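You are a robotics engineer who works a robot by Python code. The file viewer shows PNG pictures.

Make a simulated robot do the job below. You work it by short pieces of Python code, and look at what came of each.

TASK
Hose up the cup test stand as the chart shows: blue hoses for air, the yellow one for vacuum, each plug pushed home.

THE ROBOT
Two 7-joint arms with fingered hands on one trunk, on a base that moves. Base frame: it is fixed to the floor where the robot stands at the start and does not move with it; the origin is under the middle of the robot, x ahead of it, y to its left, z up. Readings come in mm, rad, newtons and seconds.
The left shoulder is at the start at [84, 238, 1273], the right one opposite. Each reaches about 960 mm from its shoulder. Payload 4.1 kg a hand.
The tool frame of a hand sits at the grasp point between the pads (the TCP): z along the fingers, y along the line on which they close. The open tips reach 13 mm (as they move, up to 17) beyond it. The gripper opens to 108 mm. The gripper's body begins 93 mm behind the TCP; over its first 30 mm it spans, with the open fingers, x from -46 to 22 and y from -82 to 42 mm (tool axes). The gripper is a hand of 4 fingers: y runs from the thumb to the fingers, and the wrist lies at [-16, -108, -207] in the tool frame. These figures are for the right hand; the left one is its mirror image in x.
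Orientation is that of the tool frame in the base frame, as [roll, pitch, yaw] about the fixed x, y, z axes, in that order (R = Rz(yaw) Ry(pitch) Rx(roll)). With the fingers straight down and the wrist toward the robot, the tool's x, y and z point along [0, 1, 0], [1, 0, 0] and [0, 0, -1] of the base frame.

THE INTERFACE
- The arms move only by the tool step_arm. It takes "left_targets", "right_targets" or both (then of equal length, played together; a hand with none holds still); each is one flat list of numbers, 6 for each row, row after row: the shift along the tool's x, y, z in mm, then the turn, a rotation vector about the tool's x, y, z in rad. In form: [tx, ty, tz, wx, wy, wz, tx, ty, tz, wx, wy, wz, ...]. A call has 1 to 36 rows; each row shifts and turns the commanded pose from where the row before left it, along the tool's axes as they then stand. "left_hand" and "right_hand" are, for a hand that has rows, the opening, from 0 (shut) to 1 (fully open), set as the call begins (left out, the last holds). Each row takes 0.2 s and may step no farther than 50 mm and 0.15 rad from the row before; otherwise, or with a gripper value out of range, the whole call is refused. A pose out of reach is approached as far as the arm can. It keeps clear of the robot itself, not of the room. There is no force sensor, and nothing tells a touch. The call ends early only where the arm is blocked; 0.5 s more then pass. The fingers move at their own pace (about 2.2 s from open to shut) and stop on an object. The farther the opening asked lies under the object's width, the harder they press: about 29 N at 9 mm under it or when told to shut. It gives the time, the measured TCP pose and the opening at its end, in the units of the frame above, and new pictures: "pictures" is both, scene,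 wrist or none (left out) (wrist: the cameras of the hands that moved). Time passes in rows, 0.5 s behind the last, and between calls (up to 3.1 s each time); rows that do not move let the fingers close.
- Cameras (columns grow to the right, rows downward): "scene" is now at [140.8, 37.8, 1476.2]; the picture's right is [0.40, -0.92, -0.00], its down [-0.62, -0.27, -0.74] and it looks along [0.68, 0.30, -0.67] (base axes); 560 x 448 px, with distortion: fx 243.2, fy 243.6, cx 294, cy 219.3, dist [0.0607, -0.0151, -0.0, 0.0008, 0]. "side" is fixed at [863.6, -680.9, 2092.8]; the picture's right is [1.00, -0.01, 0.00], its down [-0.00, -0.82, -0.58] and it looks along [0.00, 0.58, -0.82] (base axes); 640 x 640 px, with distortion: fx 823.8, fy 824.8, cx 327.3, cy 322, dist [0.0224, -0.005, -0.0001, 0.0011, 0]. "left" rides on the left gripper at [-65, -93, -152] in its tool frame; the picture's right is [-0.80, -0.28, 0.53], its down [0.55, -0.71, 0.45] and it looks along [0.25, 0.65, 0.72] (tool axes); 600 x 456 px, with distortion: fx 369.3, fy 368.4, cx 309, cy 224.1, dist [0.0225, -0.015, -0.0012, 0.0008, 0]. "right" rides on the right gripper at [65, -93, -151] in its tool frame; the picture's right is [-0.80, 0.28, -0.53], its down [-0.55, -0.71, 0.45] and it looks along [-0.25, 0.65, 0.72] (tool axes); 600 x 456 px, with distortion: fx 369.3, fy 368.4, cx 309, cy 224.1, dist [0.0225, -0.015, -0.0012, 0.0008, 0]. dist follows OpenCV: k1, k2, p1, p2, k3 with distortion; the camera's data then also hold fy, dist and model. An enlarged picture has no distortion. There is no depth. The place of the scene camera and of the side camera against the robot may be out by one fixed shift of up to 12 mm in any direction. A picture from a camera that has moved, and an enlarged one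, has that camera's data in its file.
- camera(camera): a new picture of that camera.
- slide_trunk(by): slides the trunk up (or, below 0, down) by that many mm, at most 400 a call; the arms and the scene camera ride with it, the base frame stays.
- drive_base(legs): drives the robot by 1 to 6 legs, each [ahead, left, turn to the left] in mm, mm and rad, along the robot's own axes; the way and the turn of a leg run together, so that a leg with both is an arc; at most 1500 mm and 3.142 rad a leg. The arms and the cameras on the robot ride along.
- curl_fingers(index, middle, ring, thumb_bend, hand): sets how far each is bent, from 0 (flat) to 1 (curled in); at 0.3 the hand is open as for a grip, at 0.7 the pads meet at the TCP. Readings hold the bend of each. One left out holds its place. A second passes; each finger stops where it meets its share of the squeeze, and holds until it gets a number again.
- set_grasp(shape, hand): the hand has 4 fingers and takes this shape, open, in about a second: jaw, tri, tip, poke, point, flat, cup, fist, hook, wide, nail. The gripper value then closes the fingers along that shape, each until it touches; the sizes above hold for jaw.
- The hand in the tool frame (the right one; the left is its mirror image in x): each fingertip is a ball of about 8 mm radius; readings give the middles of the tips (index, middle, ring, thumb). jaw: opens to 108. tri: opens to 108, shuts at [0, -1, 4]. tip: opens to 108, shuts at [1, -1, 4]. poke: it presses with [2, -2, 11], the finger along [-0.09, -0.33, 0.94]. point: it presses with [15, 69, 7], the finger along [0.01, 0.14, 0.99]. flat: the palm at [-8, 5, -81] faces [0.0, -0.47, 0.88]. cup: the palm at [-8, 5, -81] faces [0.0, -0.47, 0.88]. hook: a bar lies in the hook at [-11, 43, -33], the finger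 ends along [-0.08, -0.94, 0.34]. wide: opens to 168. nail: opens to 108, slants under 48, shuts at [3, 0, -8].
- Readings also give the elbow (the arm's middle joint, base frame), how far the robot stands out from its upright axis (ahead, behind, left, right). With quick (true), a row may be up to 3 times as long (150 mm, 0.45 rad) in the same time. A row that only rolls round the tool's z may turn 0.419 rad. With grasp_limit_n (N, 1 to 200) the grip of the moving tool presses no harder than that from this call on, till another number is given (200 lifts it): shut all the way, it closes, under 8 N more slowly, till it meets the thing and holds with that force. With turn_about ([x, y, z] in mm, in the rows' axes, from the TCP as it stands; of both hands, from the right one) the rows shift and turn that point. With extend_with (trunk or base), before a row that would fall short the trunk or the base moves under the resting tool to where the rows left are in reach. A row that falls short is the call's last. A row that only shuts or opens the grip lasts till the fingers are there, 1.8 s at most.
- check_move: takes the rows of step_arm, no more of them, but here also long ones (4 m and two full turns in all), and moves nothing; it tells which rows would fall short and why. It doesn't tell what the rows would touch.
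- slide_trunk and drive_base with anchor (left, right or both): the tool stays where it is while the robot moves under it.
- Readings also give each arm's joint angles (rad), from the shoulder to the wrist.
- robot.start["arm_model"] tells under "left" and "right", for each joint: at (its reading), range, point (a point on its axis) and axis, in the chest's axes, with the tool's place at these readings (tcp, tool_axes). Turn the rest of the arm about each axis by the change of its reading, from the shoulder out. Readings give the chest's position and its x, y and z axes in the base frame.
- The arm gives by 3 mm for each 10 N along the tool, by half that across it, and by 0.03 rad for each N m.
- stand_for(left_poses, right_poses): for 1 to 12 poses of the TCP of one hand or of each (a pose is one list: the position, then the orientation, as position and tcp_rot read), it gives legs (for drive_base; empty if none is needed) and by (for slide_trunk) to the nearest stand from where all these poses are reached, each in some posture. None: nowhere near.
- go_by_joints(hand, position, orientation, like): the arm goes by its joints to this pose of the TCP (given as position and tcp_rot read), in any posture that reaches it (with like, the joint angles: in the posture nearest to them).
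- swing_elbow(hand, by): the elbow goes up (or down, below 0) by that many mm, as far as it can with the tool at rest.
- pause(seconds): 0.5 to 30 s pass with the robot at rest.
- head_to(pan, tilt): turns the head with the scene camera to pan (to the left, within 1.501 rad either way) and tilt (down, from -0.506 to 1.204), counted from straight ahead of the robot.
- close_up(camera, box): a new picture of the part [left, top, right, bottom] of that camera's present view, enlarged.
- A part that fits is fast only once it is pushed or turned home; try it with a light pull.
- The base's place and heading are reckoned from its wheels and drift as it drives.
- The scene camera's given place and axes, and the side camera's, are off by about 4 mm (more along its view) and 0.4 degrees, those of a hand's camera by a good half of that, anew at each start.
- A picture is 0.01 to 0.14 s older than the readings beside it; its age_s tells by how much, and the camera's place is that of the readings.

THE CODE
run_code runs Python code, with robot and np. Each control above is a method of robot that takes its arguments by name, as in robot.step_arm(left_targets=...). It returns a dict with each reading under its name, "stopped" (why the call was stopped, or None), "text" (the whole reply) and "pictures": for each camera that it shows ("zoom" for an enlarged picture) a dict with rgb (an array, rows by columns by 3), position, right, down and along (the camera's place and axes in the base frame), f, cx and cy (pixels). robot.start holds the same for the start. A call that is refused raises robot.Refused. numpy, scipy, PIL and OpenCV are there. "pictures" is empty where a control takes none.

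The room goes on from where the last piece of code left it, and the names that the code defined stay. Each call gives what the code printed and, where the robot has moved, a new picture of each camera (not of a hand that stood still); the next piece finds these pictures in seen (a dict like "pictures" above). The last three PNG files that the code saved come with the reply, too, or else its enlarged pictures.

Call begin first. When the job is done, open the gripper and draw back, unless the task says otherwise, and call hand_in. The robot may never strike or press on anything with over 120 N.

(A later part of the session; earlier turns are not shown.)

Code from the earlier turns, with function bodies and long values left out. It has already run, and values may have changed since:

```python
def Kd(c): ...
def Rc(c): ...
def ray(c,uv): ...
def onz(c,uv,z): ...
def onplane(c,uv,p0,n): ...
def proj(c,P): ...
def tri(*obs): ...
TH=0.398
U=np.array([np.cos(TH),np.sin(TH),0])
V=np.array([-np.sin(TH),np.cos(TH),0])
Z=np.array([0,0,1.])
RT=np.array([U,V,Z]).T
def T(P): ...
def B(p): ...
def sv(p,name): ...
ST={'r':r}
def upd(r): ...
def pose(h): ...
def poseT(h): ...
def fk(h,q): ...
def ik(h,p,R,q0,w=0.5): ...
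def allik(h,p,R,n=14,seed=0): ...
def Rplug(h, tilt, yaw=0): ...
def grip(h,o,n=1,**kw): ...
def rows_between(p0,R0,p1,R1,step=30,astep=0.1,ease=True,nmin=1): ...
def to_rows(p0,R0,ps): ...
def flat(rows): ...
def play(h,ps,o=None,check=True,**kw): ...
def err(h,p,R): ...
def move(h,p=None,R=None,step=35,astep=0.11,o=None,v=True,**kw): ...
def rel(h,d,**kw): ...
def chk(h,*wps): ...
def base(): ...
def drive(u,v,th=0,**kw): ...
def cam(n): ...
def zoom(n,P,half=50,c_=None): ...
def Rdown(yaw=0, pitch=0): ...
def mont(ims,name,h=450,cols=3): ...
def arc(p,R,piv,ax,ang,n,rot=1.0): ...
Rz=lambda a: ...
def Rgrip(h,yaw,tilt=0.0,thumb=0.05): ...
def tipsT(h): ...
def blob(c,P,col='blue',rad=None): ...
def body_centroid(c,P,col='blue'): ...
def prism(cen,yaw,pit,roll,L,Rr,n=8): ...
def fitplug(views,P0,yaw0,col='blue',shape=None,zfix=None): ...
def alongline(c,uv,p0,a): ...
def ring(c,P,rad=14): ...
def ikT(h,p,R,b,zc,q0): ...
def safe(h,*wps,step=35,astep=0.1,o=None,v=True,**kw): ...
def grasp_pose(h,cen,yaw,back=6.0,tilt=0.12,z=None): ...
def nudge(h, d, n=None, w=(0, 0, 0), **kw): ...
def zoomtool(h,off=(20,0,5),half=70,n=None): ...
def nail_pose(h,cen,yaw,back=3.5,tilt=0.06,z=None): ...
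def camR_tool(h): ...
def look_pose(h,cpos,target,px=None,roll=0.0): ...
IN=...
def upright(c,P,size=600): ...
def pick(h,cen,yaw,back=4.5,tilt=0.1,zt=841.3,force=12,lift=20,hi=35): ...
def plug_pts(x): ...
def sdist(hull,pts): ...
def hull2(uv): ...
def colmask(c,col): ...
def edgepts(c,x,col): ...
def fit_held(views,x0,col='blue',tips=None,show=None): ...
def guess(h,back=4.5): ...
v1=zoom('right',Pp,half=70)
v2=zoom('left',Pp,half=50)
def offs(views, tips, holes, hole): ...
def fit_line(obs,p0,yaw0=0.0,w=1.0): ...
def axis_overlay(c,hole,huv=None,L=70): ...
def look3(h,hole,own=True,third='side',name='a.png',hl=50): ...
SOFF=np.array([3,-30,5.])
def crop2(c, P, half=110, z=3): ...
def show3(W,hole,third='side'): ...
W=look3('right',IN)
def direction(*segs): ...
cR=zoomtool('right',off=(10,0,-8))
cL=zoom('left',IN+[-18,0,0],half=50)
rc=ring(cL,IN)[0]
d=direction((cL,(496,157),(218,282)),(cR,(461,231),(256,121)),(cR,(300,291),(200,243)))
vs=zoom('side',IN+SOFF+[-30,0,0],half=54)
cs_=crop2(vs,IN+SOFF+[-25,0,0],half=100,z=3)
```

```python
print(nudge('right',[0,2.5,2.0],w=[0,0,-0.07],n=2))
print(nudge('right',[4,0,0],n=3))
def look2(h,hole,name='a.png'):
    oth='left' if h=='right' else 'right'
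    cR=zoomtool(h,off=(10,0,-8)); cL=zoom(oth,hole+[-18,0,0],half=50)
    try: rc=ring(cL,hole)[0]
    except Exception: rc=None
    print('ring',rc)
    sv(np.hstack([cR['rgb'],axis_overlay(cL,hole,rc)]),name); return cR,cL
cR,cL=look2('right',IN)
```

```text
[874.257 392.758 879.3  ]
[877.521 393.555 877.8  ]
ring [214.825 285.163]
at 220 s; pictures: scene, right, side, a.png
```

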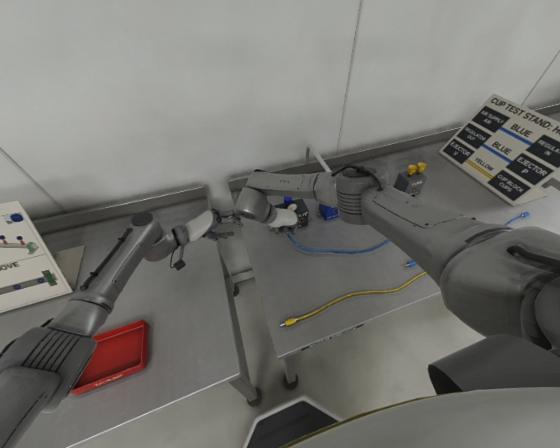

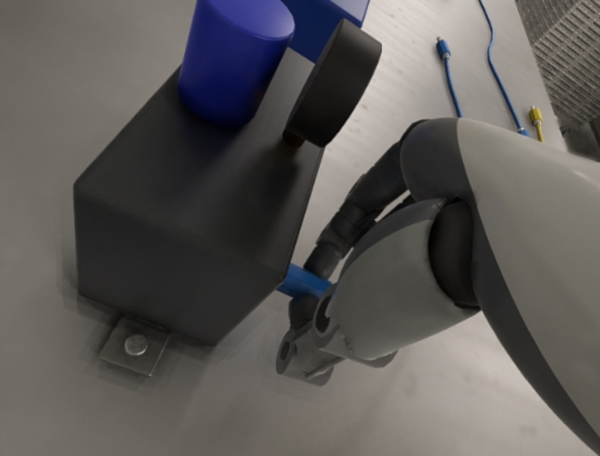

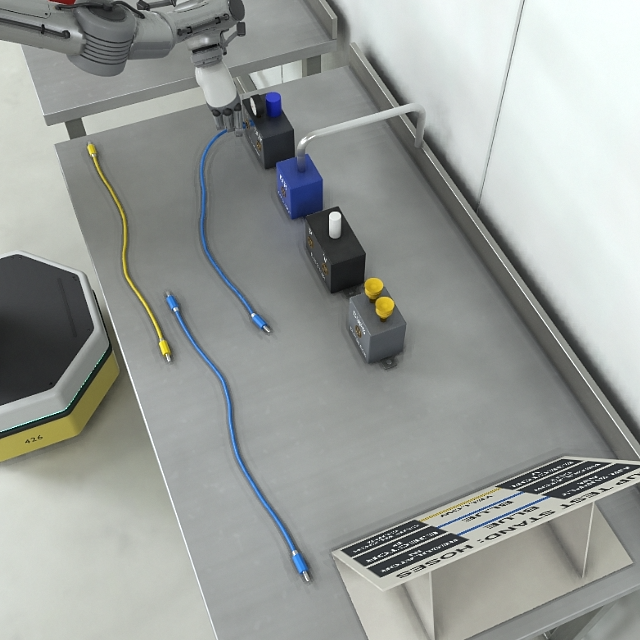

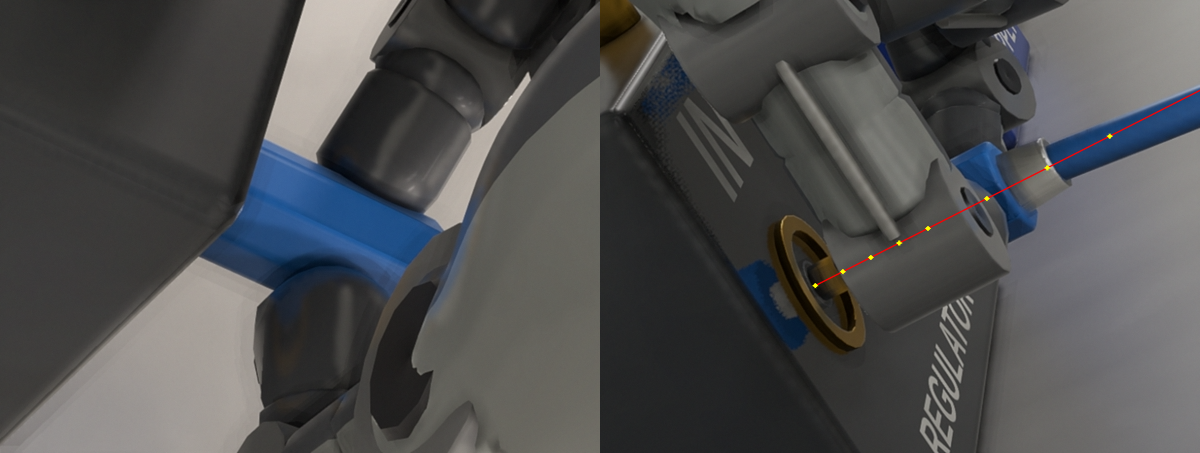

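```python
print(nudge('right',[6,0,0],n=4)); print(ST['r']['right_fingertips'])
cR,cL=look2('right',IN)
sv(crop2(zoom('side',IN+SOFF+[-15,0,0],half=54),IN+SOFF+[-15,0,20],half=150,z=2),'b.png')
```

```text
[884.123 394.034 878.2  ]
[[2.9, 9.5, -8.9], [-9.0, -1.4, -64.3], [-27.2, -4.8, -70.4], [2.1, -8.7, -10.3]]
ring [202.779 294.009]
at 222 s; pictures: scene, right, side, a.png, b.png
```

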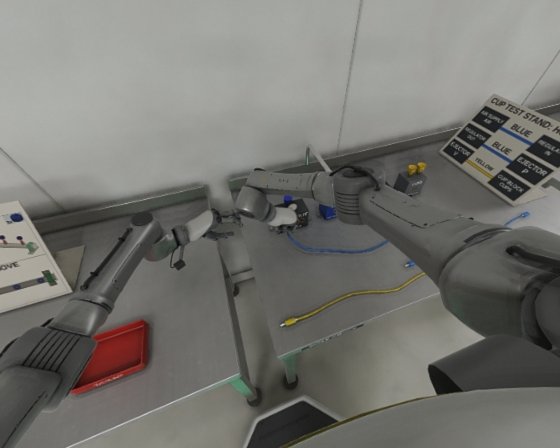

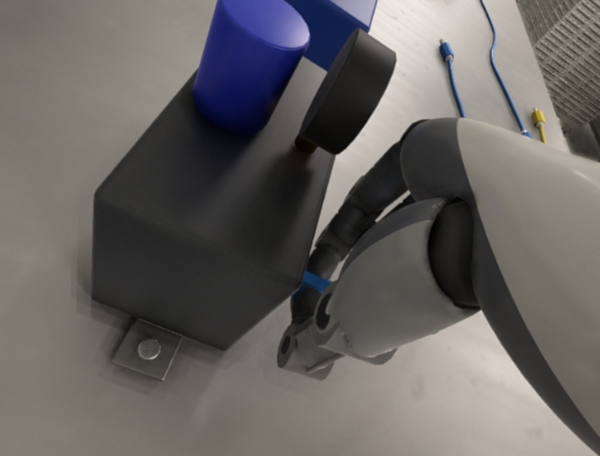

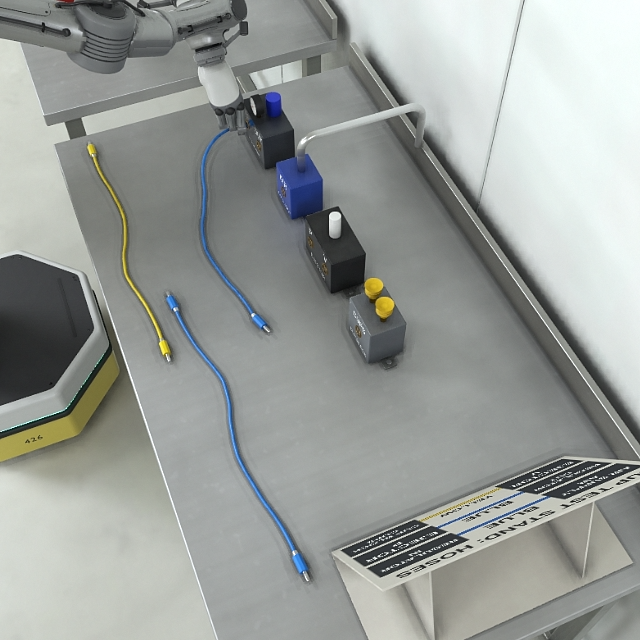

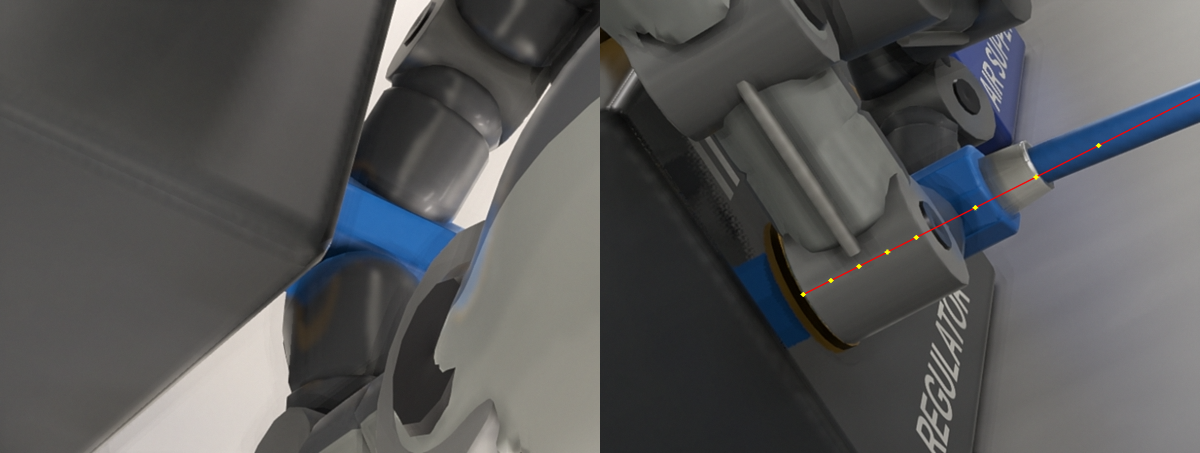

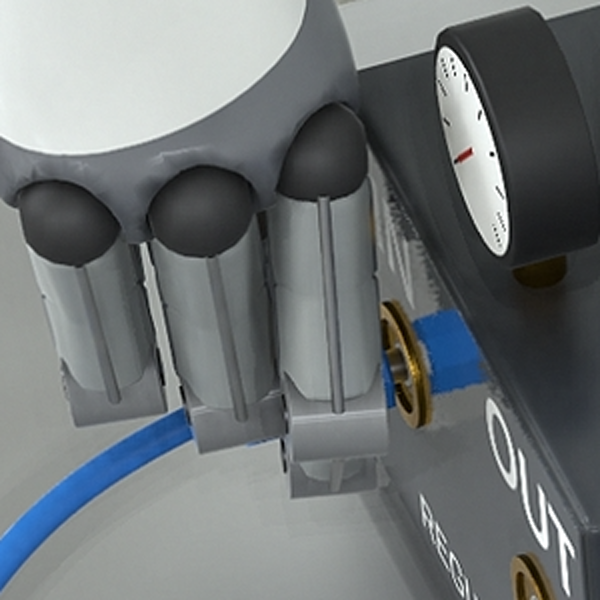

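```python
print(nudge('right',[-1.5,0,0],n=1))
r=grip('right',0.3)
print(nudge('right',[-14,0,30],n=6))
cL=zoom('left',IN+[-18,0,0],half=50); vs=zoom('side',IN+SOFF+[-15,0,0],half=54)
cL2=crop2(cL,IN+[-18,0,0],half=150,z=2); vs2=crop2(vs,IN+SOFF+[-15,0,0],half=75,z=4)
sv(np.hstack([cL2['rgb'],vs2['rgb']]),'a.png')
```

```text
[883.638 393.913 878.2  ]
[868.277 391.693 907.5  ]
at 226 s; pictures: scene, right, side, a.png
```

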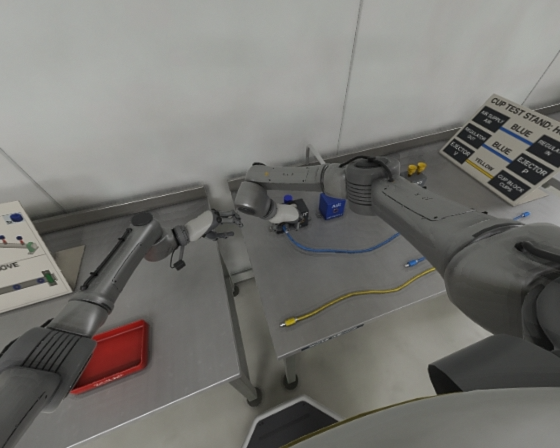

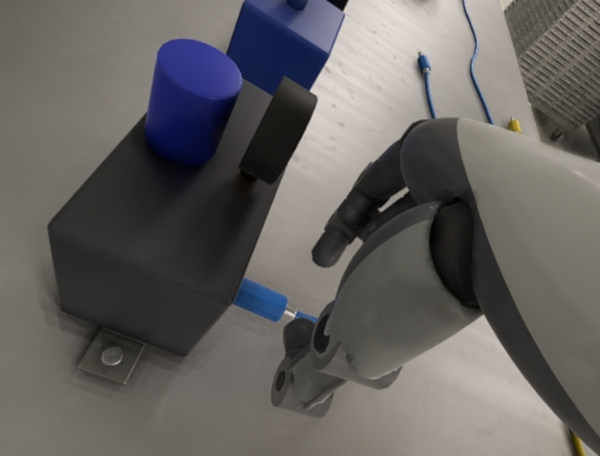

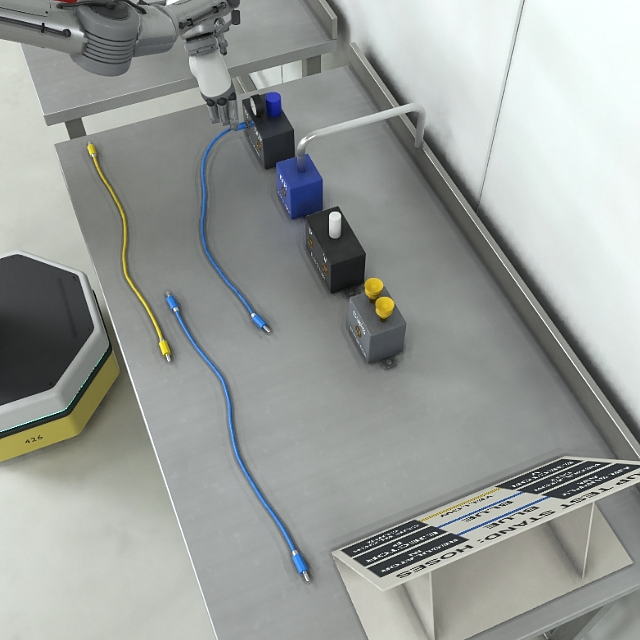

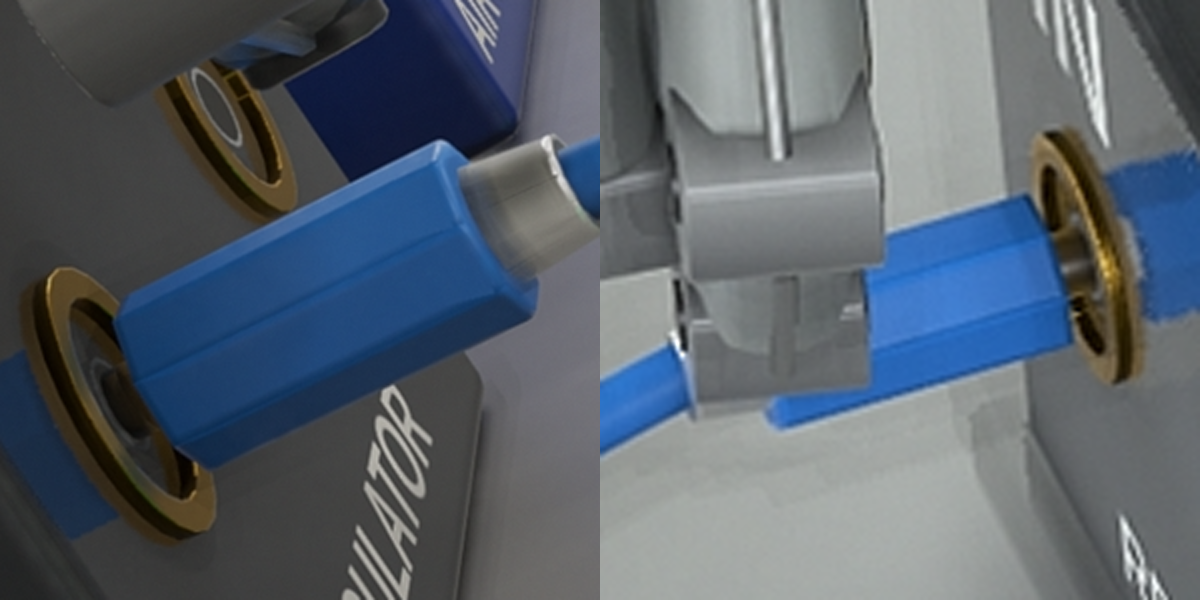

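```python
print(nudge('right',[-25,0,25],n=4))
r=upd(robot.set_grasp(shape='tip',hand='right')); r=grip('right',0.27); print(r['right_fingertips'])
def tip_pose(h,ball,tilt=0.35,yaw=0.0):
    R=Rgrip(h,yaw,tilt,thumb=0.02); return np.array(ball,float)-R@[0.5 if h=='right' else -0.5,-0.5,3.7],R
tp_,tR=tip_pose('right',[868,393.6,887.5])
r=safe('right',(tp_+[-10,0,35],tR),step=15,astep=0.06)
r=safe('right',(tp_,tR),step=8)
print(tipsT('right')[[0,3]])
cR=zoomtool('right',off=(5,0,4)); cL=zoom('left',IN+[-25,0,0],half=50)
sv(np.hstack([cR['rgb'],axis_overlay(cL,IN)]),'a.png')
```

```text
[845.445 391.312 934.2  ]
[[1.1, 21.5, 4.5], [-8.8, -3.6, -50.7], [-27.5, -7.9, -60.4], [-0.8, -23.9, 3.2]]
right at [857.2 394.6 925.4] err [-1.  -1.4  0.4] [ 0.004  0.    -0.001] q [ 1.13  0.53 -1.44  1.3  -2.42  1.7  -0.34] elb [ 637.  238. 1270.] gap 30.3
right at [864.9 393.7 893.1] err [ 1.4 -0.5 -2.3] [-0.002 -0.003 -0.001] q [ 1.1   0.48 -1.44  1.2  -2.45  1.62 -0.36] elb [ 635.  251. 1249.] gap 30.3
[[867.311 372.089 889.599]
 [865.354 417.505 889.424]]
at 234 s; pictures: scene, right, side, a.png
```

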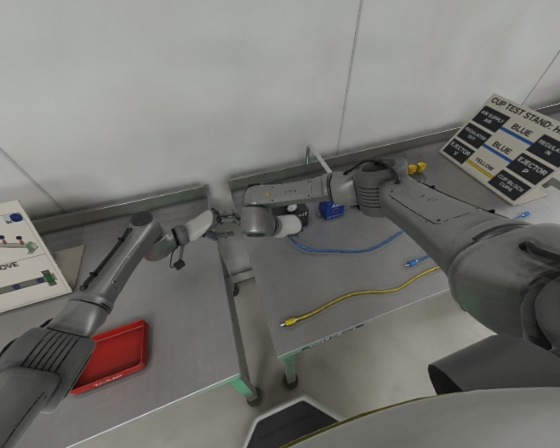

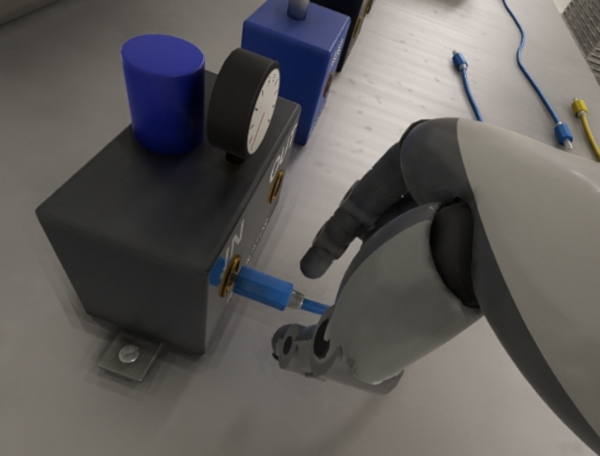

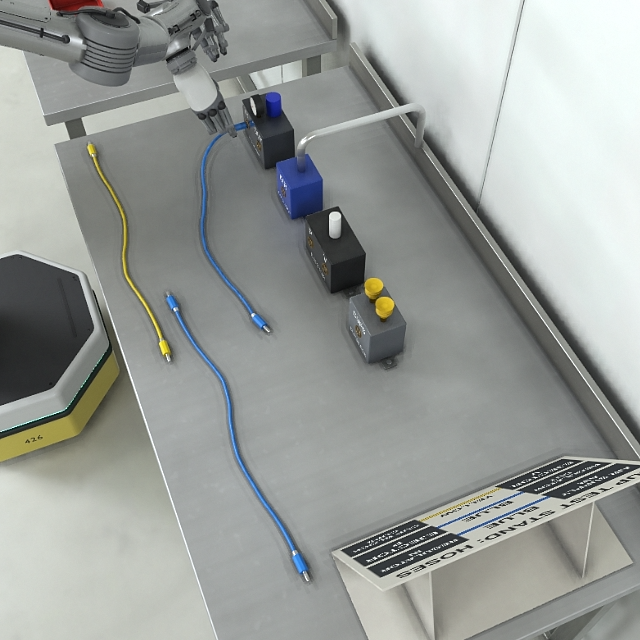

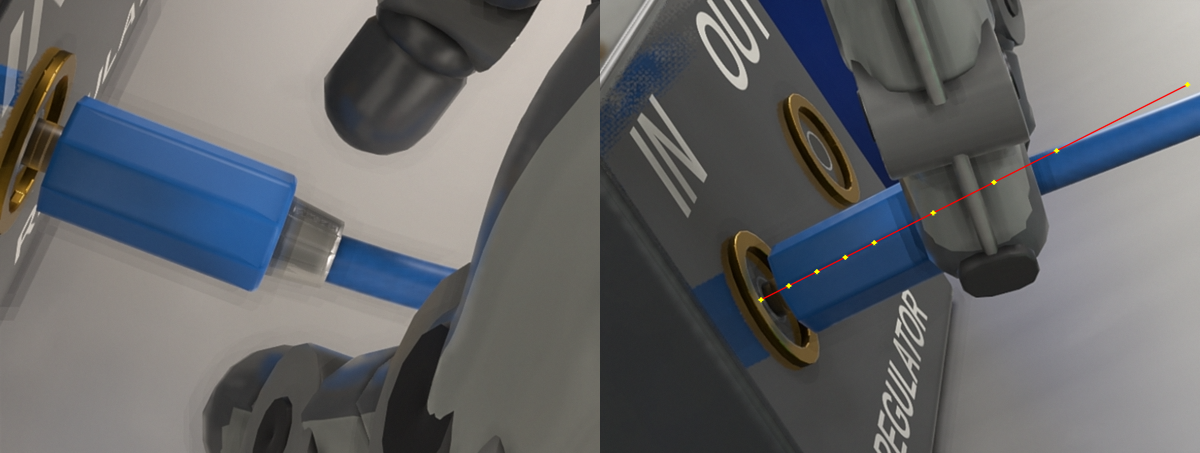

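```python
print(nudge('right',[1.5,-0.8,-2],n=1))
r=grip('right',0.0,grasp_limit_n=16); r=upd(robot.pause(seconds=0.5)); print(r['right_finger_gap'],np.array(r['right_fingertips'])[[0,3]].ravel())
ims=[]
def pair(h,hole):
    oth='left' if h=='right' else 'right'
    cR=zoomtool(h,off=(15,0,4),half=60); cL=zoom(oth,hole+[-20,0,0],half=50)
    return np.vstack([cR['rgb'][40:400],cL['rgb'][60:420]])
ims.append(pair('right',IN))
for k in range(2):
    print(nudge('right',[4,0,0],n=3),ST['r']['right_finger_gap'],np.array(ST['r']['right_fingertips'])[[0,3]].ravel())
    ims.append(pair('right',IN))
sv(np.hstack(ims),'a.png')
```

```text
[865.579 392.501 889.7  ]
6.9 [  1.5  11.6   3.8   1.8 -10.3   3. ]
[866.064 392.623 890.2  ] 7.3 [ 0.9 10.5  4.   0.8 -8.8  3.4]
[869.518 392.581 890.   ] 7.3 [ 0.9 10.5  4.   0.8 -8.8  3.4]
at 239 s; pictures: scene, right, side, a.png
```

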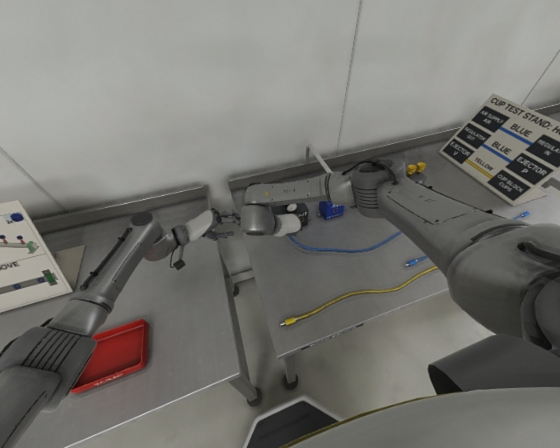

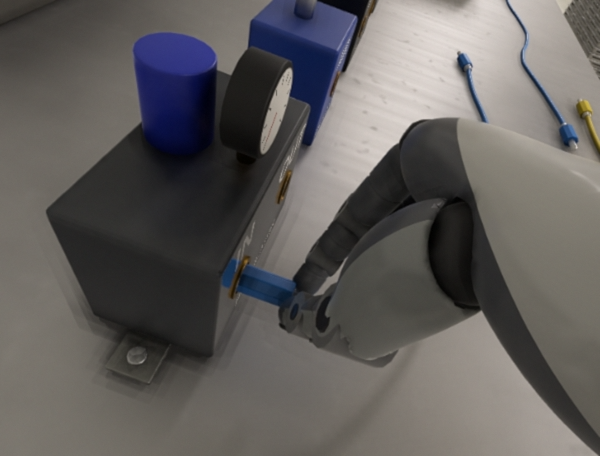

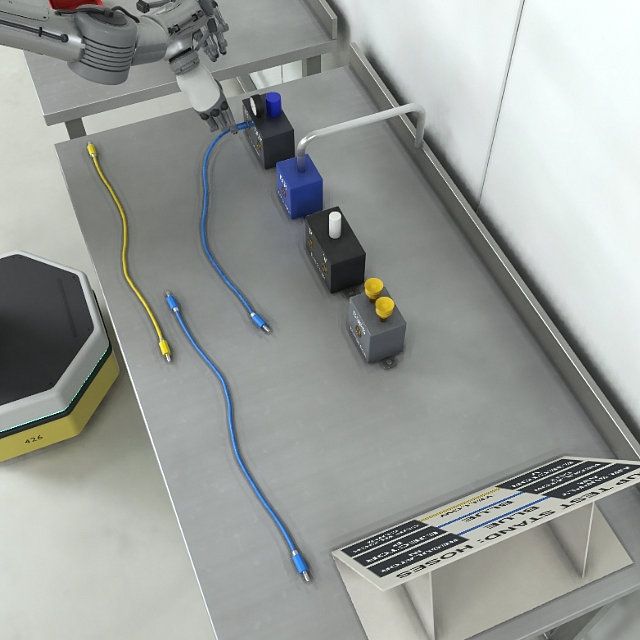

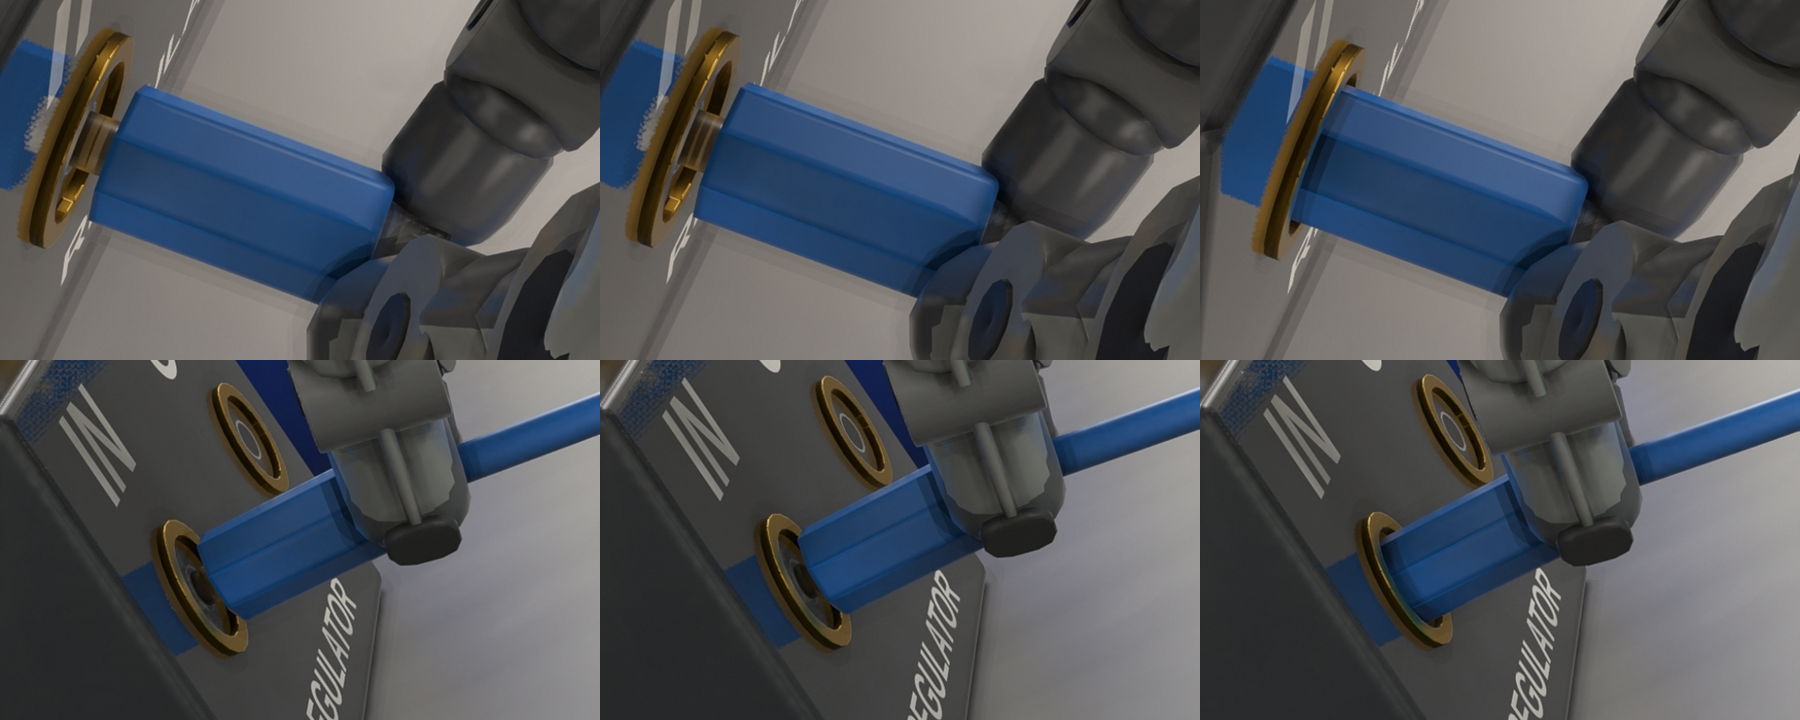

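```python
ims=[]
print(nudge('right',[1.5,0,0],n=2)); ims.append(pair('right',IN))
print(nudge('right',[-5,0,0],n=3)); ims.append(pair('right',IN))
print(nudge('right',[-2.5,0,0],n=2),ST['r']['right_finger_gap']); ims.append(pair('right',IN))
sv(np.hstack(ims),'a.png')
```

```text
[869.78  392.688 890.2  ]
[869.358 392.974 890.2  ]
[869.111 392.644 890.7  ] 6.9
at 242 s; pictures: scene, side, a.png
```

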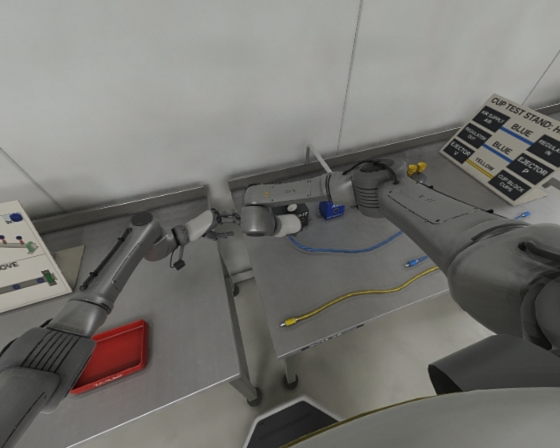

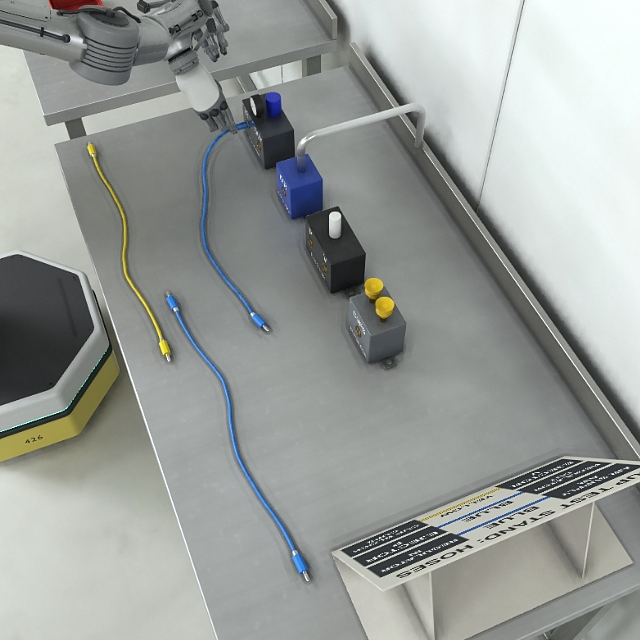

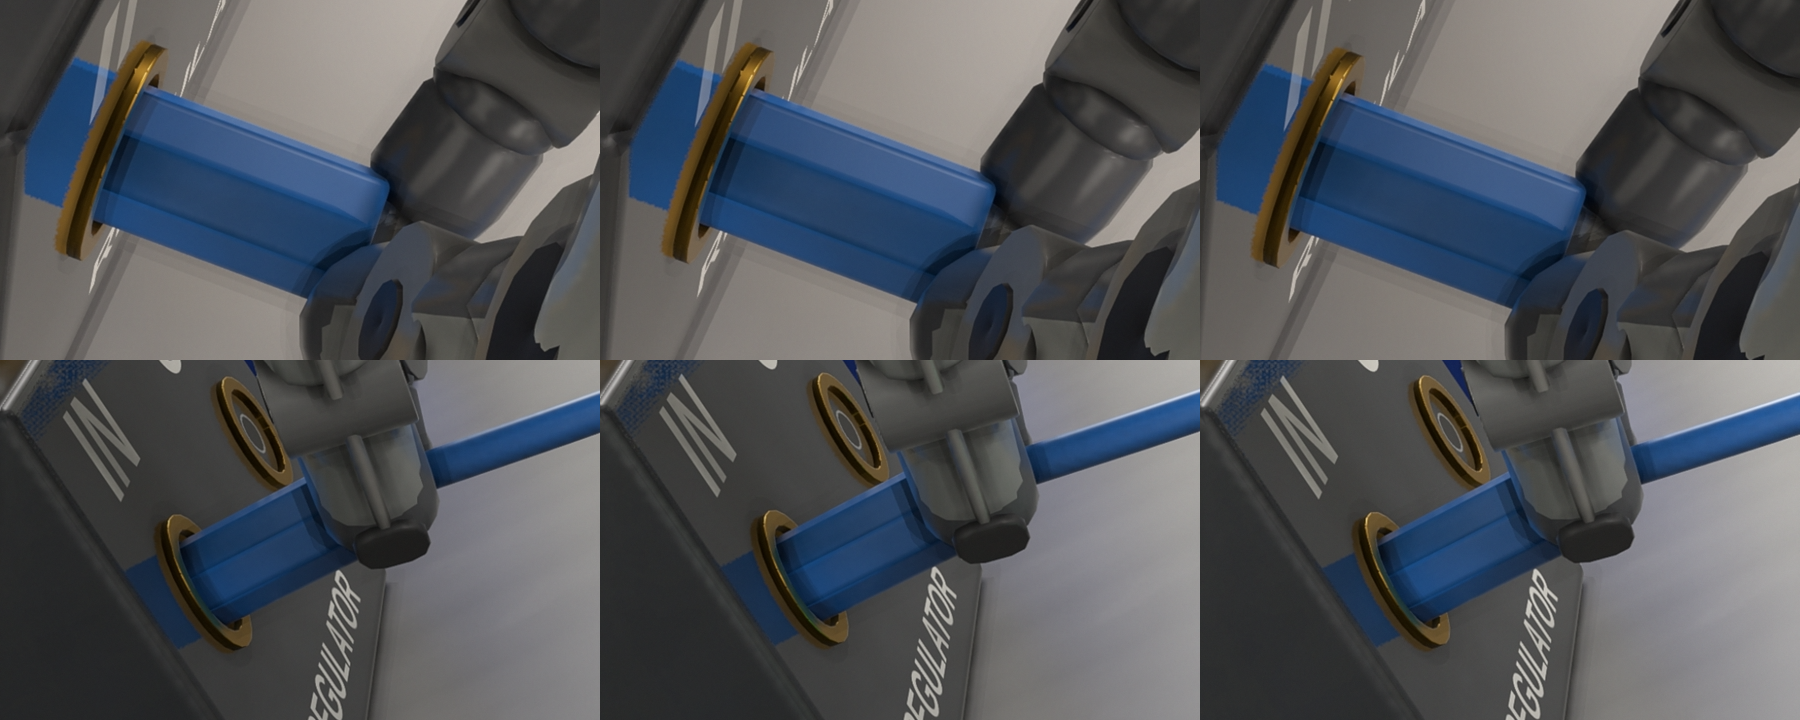

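```python
print(nudge('right',[1.5,0,0],n=1))
r=grip('right',0.3)
print(nudge('right',[-15,0,45],n=5))
cL=zoom('left',IN+[-18,0,0],half=50); sv(cL,'a.png')
r=safe('right',([790,350,1080],Rdown(-0.5,0.1)),([760,250,1130],Rdown(0,0.1)))
r=safe('left',([850,620,1080],Rdown(-1.0,0.4)),([760,760,1130],Rdown(-0.3,0.1)))
r=upd(robot.set_grasp(shape='nail',hand='left'))
r=drive(205,20,0)
r=upd(robot.head_to(pan=0.0,tilt=0.85))
```

```text
[869.867 393.411 890.9  ]
[856.353 393.777 934.3  ]
right at [ 760.1  248.1 1131.4] err [-0.1  1.9 -1.4] [0.002 0.002 0.004] q [ 1.49  1.51 -1.71  2.15 -2.34  0.83 -1.77] elb [ 459.    3. 1501.] gap 32.6
left at [ 757.8  761.8 1129.5] err [ 2.2 -1.8  0.5] [0.001 0.001 0.001] q [ 0.6   0.97 -0.77  2.38  0.54 -1.37  0.98] elb [ 470. 1098. 1224.] gap 33.5
base [225.397  10.784   0.028] out [631.0, 289.0, 599.0, 655.0]
at 261 s; pictures: scene, right, left, side, a.png
```

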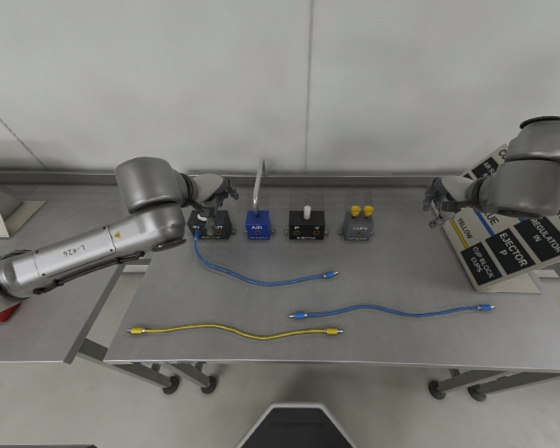

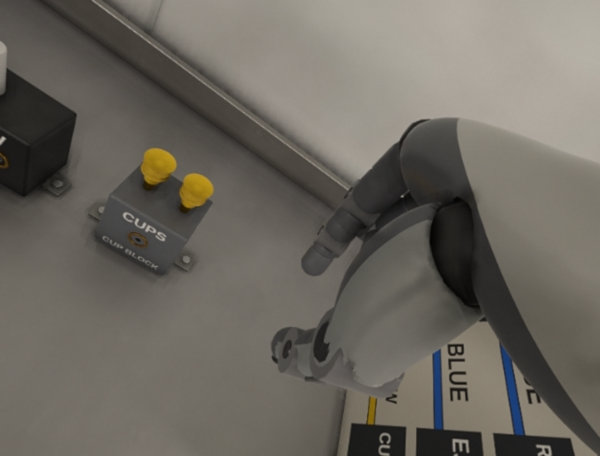

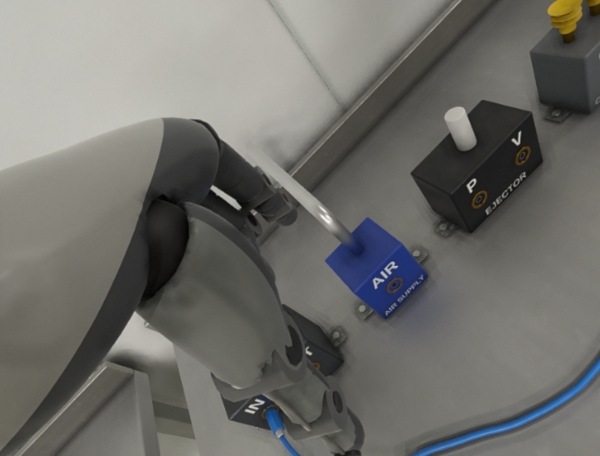

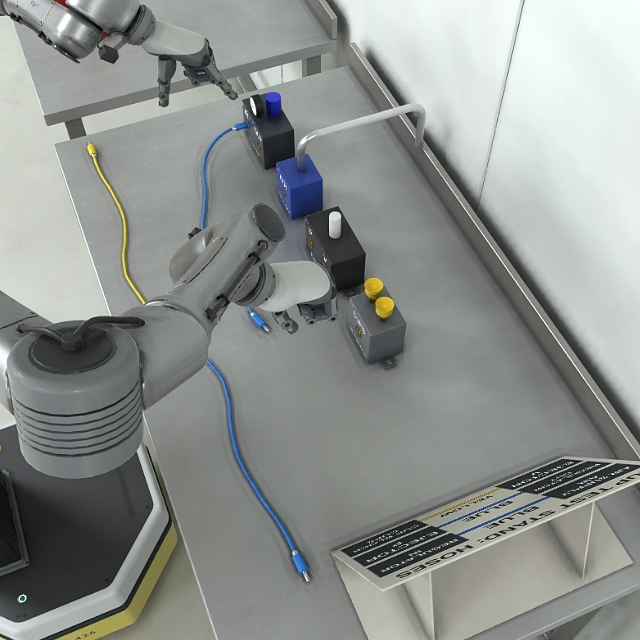

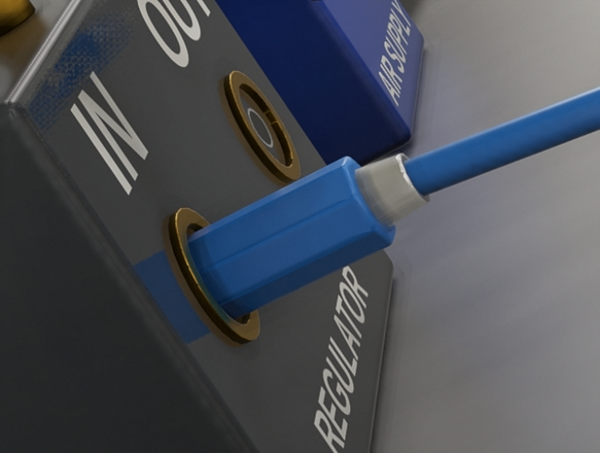

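```python
ZP=888.0
def port_fix(h,guess,half=50):
    z=zoom(h,guess,half=half); uv,_=ring(z,guess); return T(onz(z,uv,ZP)),z,uv
gs={'AIR':T(onz(seen['left'],(395,285),ZP)),'P':T(onz(seen['left'],(479,199),ZP)),'V':T(onz(seen['left'],(523,155),ZP))}
PO={}
for n,g_ in gs.items(): PO[n]=port_fix('left',g_)[0]
PO['CUPS']=port_fix('right',T(onz(seen['right'],(137,239),ZP)))[0]
print(PO)
cs=seen['scene']
print('edge',T(onz(cs,(104,360),841)),T(onz(cs,(555,371),841)))
for uv in [(338,272),(330,274),(320,276)]: print(T(onz(cs,uv,848)))
print('AIR head',T(onz(cs,(258,231),ZP)))
```

```text
{'AIR': array([910.639, 178.534, 888.   ]), 'P': array([914.208,  34.818, 888.   ]), 'V': array([915.782, -36.969, 888.   ]), 'CUPS': array([ 919.022, -192.317,  888.   ])}
edge [505.425 524.431 841.   ] [ 523.027 -645.279  841.   ]
[ 776.769 -119.997  848.   ]
[768.266 -92.446 848.   ]
[759.646 -58.493 848.   ]
AIR head [912.7   165.971 888.   ]
at 261 s; pictures: 429_zoom.png, 431_zoom.png, 433_zoom.png
```

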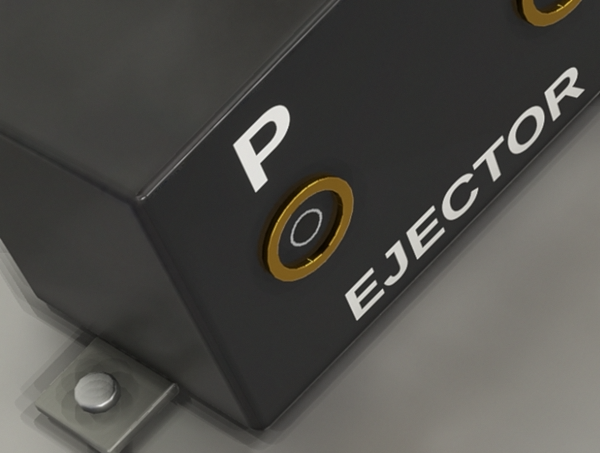

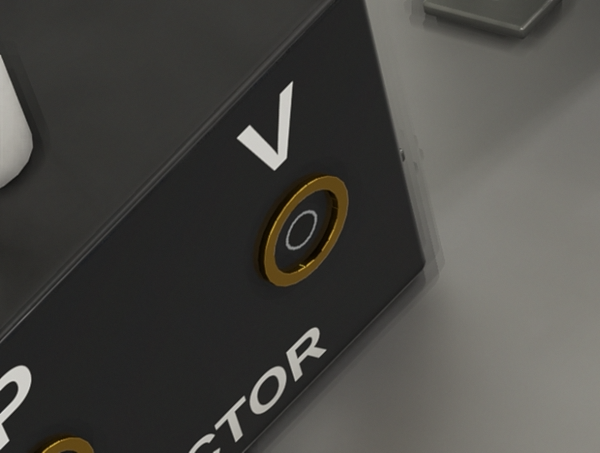

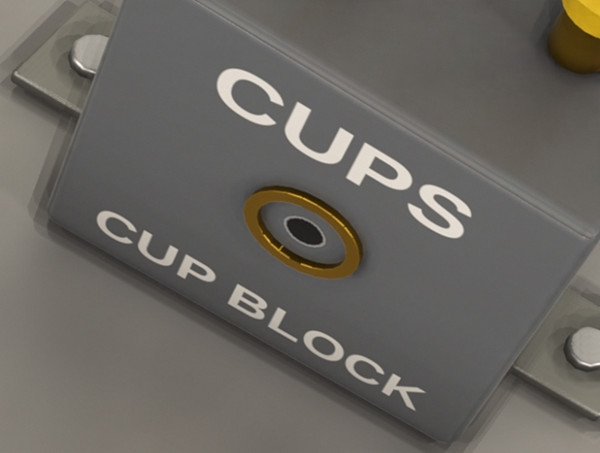

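```python
def setTH(d):
    global TH,U,V,RT
    old=RT.copy(); TH+=d
    U=np.array([np.cos(TH),np.sin(TH),0]);V=np.array([-np.sin(TH),np.cos(TH),0]);RT=np.array([U,V,Z]).T
    return lambda p: T(old@np.array(p,float))
cv_=setTH(0.0226); PO={k:cv_(v) for k,v in PO.items()}; print(PO,base())
def survey(h,P0,yaw,col='blue',two=True):
    a=np.array([np.cos(yaw),np.sin(yaw),0]); R=Rgrip(h,yaw,0.1,0); P0=np.array(P0,float); views=[]
    offs_=[(-35,-45,75),(-30,25,65)] if two else [(-25,0,60)]
    for dx,dy,dz in offs_:
        r=safe(h,(P0+a*dx+R[:,1]*dy+[0,0,dz],R),o=0.3,v=False)
        if r is None: return None
        views.append(zoom(h,P0,half=85))
    x,e=fitplug(views,P0,yaw,col=col,shape=(27.8,6.85),zfix=None if two else 848.5); print('plug',x[:6],round(e,2))
    mont(views,'a.png',h=350); return x
P0=cv_([766,-80,848.5])
r=safe('right',([760,-370,1130],poseT('right')[1]))
r=safe('left',([760,20,1050],Rgrip('left',-1.3,0.1,0)),o=0.3)
x=survey('left',P0,-1.29)
print(ST['r']['left_joint angles'],ST['r']['left_fingertips'])
```

```text
{'AIR': array([914.44 , 157.909, 888.   ]), 'P': array([914.762,  14.149, 888.   ]), 'V': array([914.713, -57.655, 888.   ]), 'CUPS': array([ 914.442, -213.036,  888.   ])} [225.533   5.82    0.005]
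right at [ 760.3 -370.9 1130.1] err [-0.3  0.9 -0.1] [0. 0. 0.] q [ 1.47  1.66 -1.75  2.13 -2.3   0.7  -1.9 ] elb [ 425. -585. 1504.] gap 32.6
left at [ 758.2   19.7 1050.8] err [ 1.8  0.3 -0.8] [-0.003  0.002  0.002] q [ 0.67  0.34 -1.06  2.09  0.11 -1.92  1.56] elb [ 552.  321. 1116.] gap 34.6
plug [767.949 -95.462 847.788  -1.304   0.056  -0.05 ] 0.2
[0.644, 0.169, -1.234, 1.614, -0.005, -1.59, 1.698] [[-0.8, 24.1, -7.9], [7.4, -3.5, -51.0], [27.3, -8.0, -59.7], [0.2, -24.0, -8.5]]
at 268 s; pictures: scene, right, left, side, a.png
```

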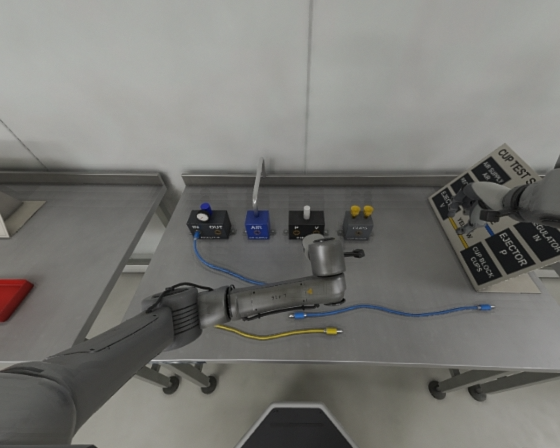

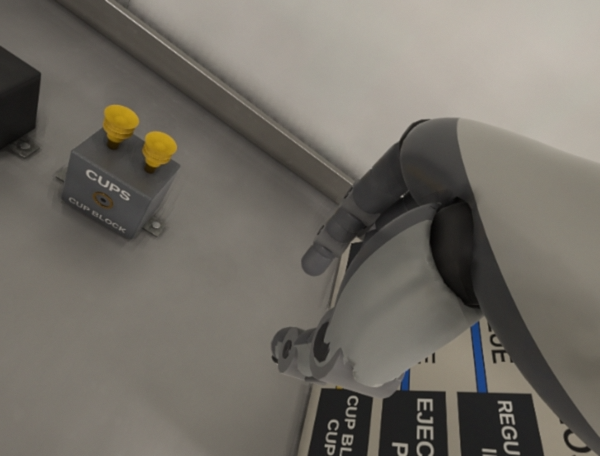

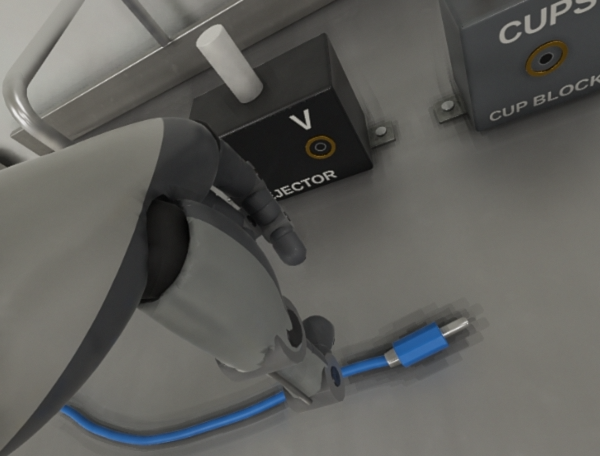

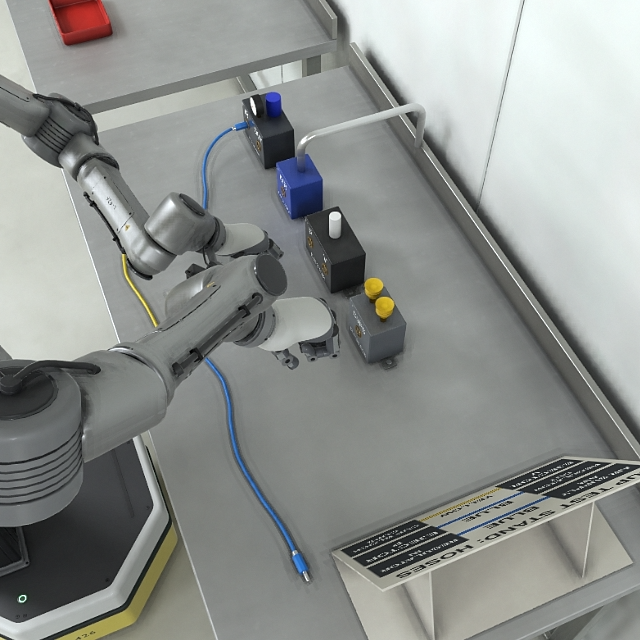

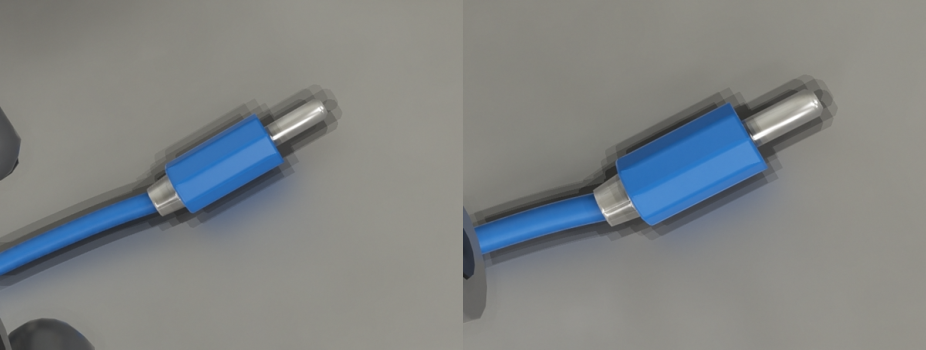

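```python
PL=x.copy()
print(T(ST['r']['left_elbow']))
r=upd(robot.swing_elbow(hand='left',by=130)); print(r['left_joint angles'],T(r['left_elbow']))
A=PO['AIR']
gp,gR=nail_pose('left',PL[:3],PL[3],back=4.5,tilt=0.1,z=841)
c_=chk('left',(gp,gR),([800,30,880],Rgrip('left',-0.7,0.1,0)),(A+[-55,0,-8],Rgrip('left',0,0.1,0)),(A+[-20,0,-8],Rgrip('left',0,0.1,0)),(A+[-35,0,3],Rgrip('left',0,0.35,0)))
if c_['text'].startswith('every'):
    r=pick('left',PL[:3],PL[3],force=15,zt=841.0)
    sv(zoomtool('left',off=(10,0,-8)),'a.png')
```

```text
[ 534.081  259.442 1091.1  ]
[1.11, 0.302, -1.756, 1.707, 0.407, -1.466, 2.264] [ 647.063  265.652 1228.2  ]
every row is in reach
left fingertips at the last pose, as now bent (base frame): [[730.0, 523.0, 898.0], [719.0, 487.0, 935.0], [702.0, 476.0, 937.0], [748.0, 478.0, 898.0]]
down [765.156 -89.96  840.1  ] target [767.493 -89.996 841.   ]
gap 10.0 [ -2.8  13.8  -7.5  -2.8 -12.1  -8.4] [765.055 -89.696 839.7  ]
lifted gap 9.5 [ -1.7  13.5  -7.5  -1.5 -11.1  -8.9] [768.339 -87.988 860.   ]
at 276 s; pictures: scene, left, side, a.png
```

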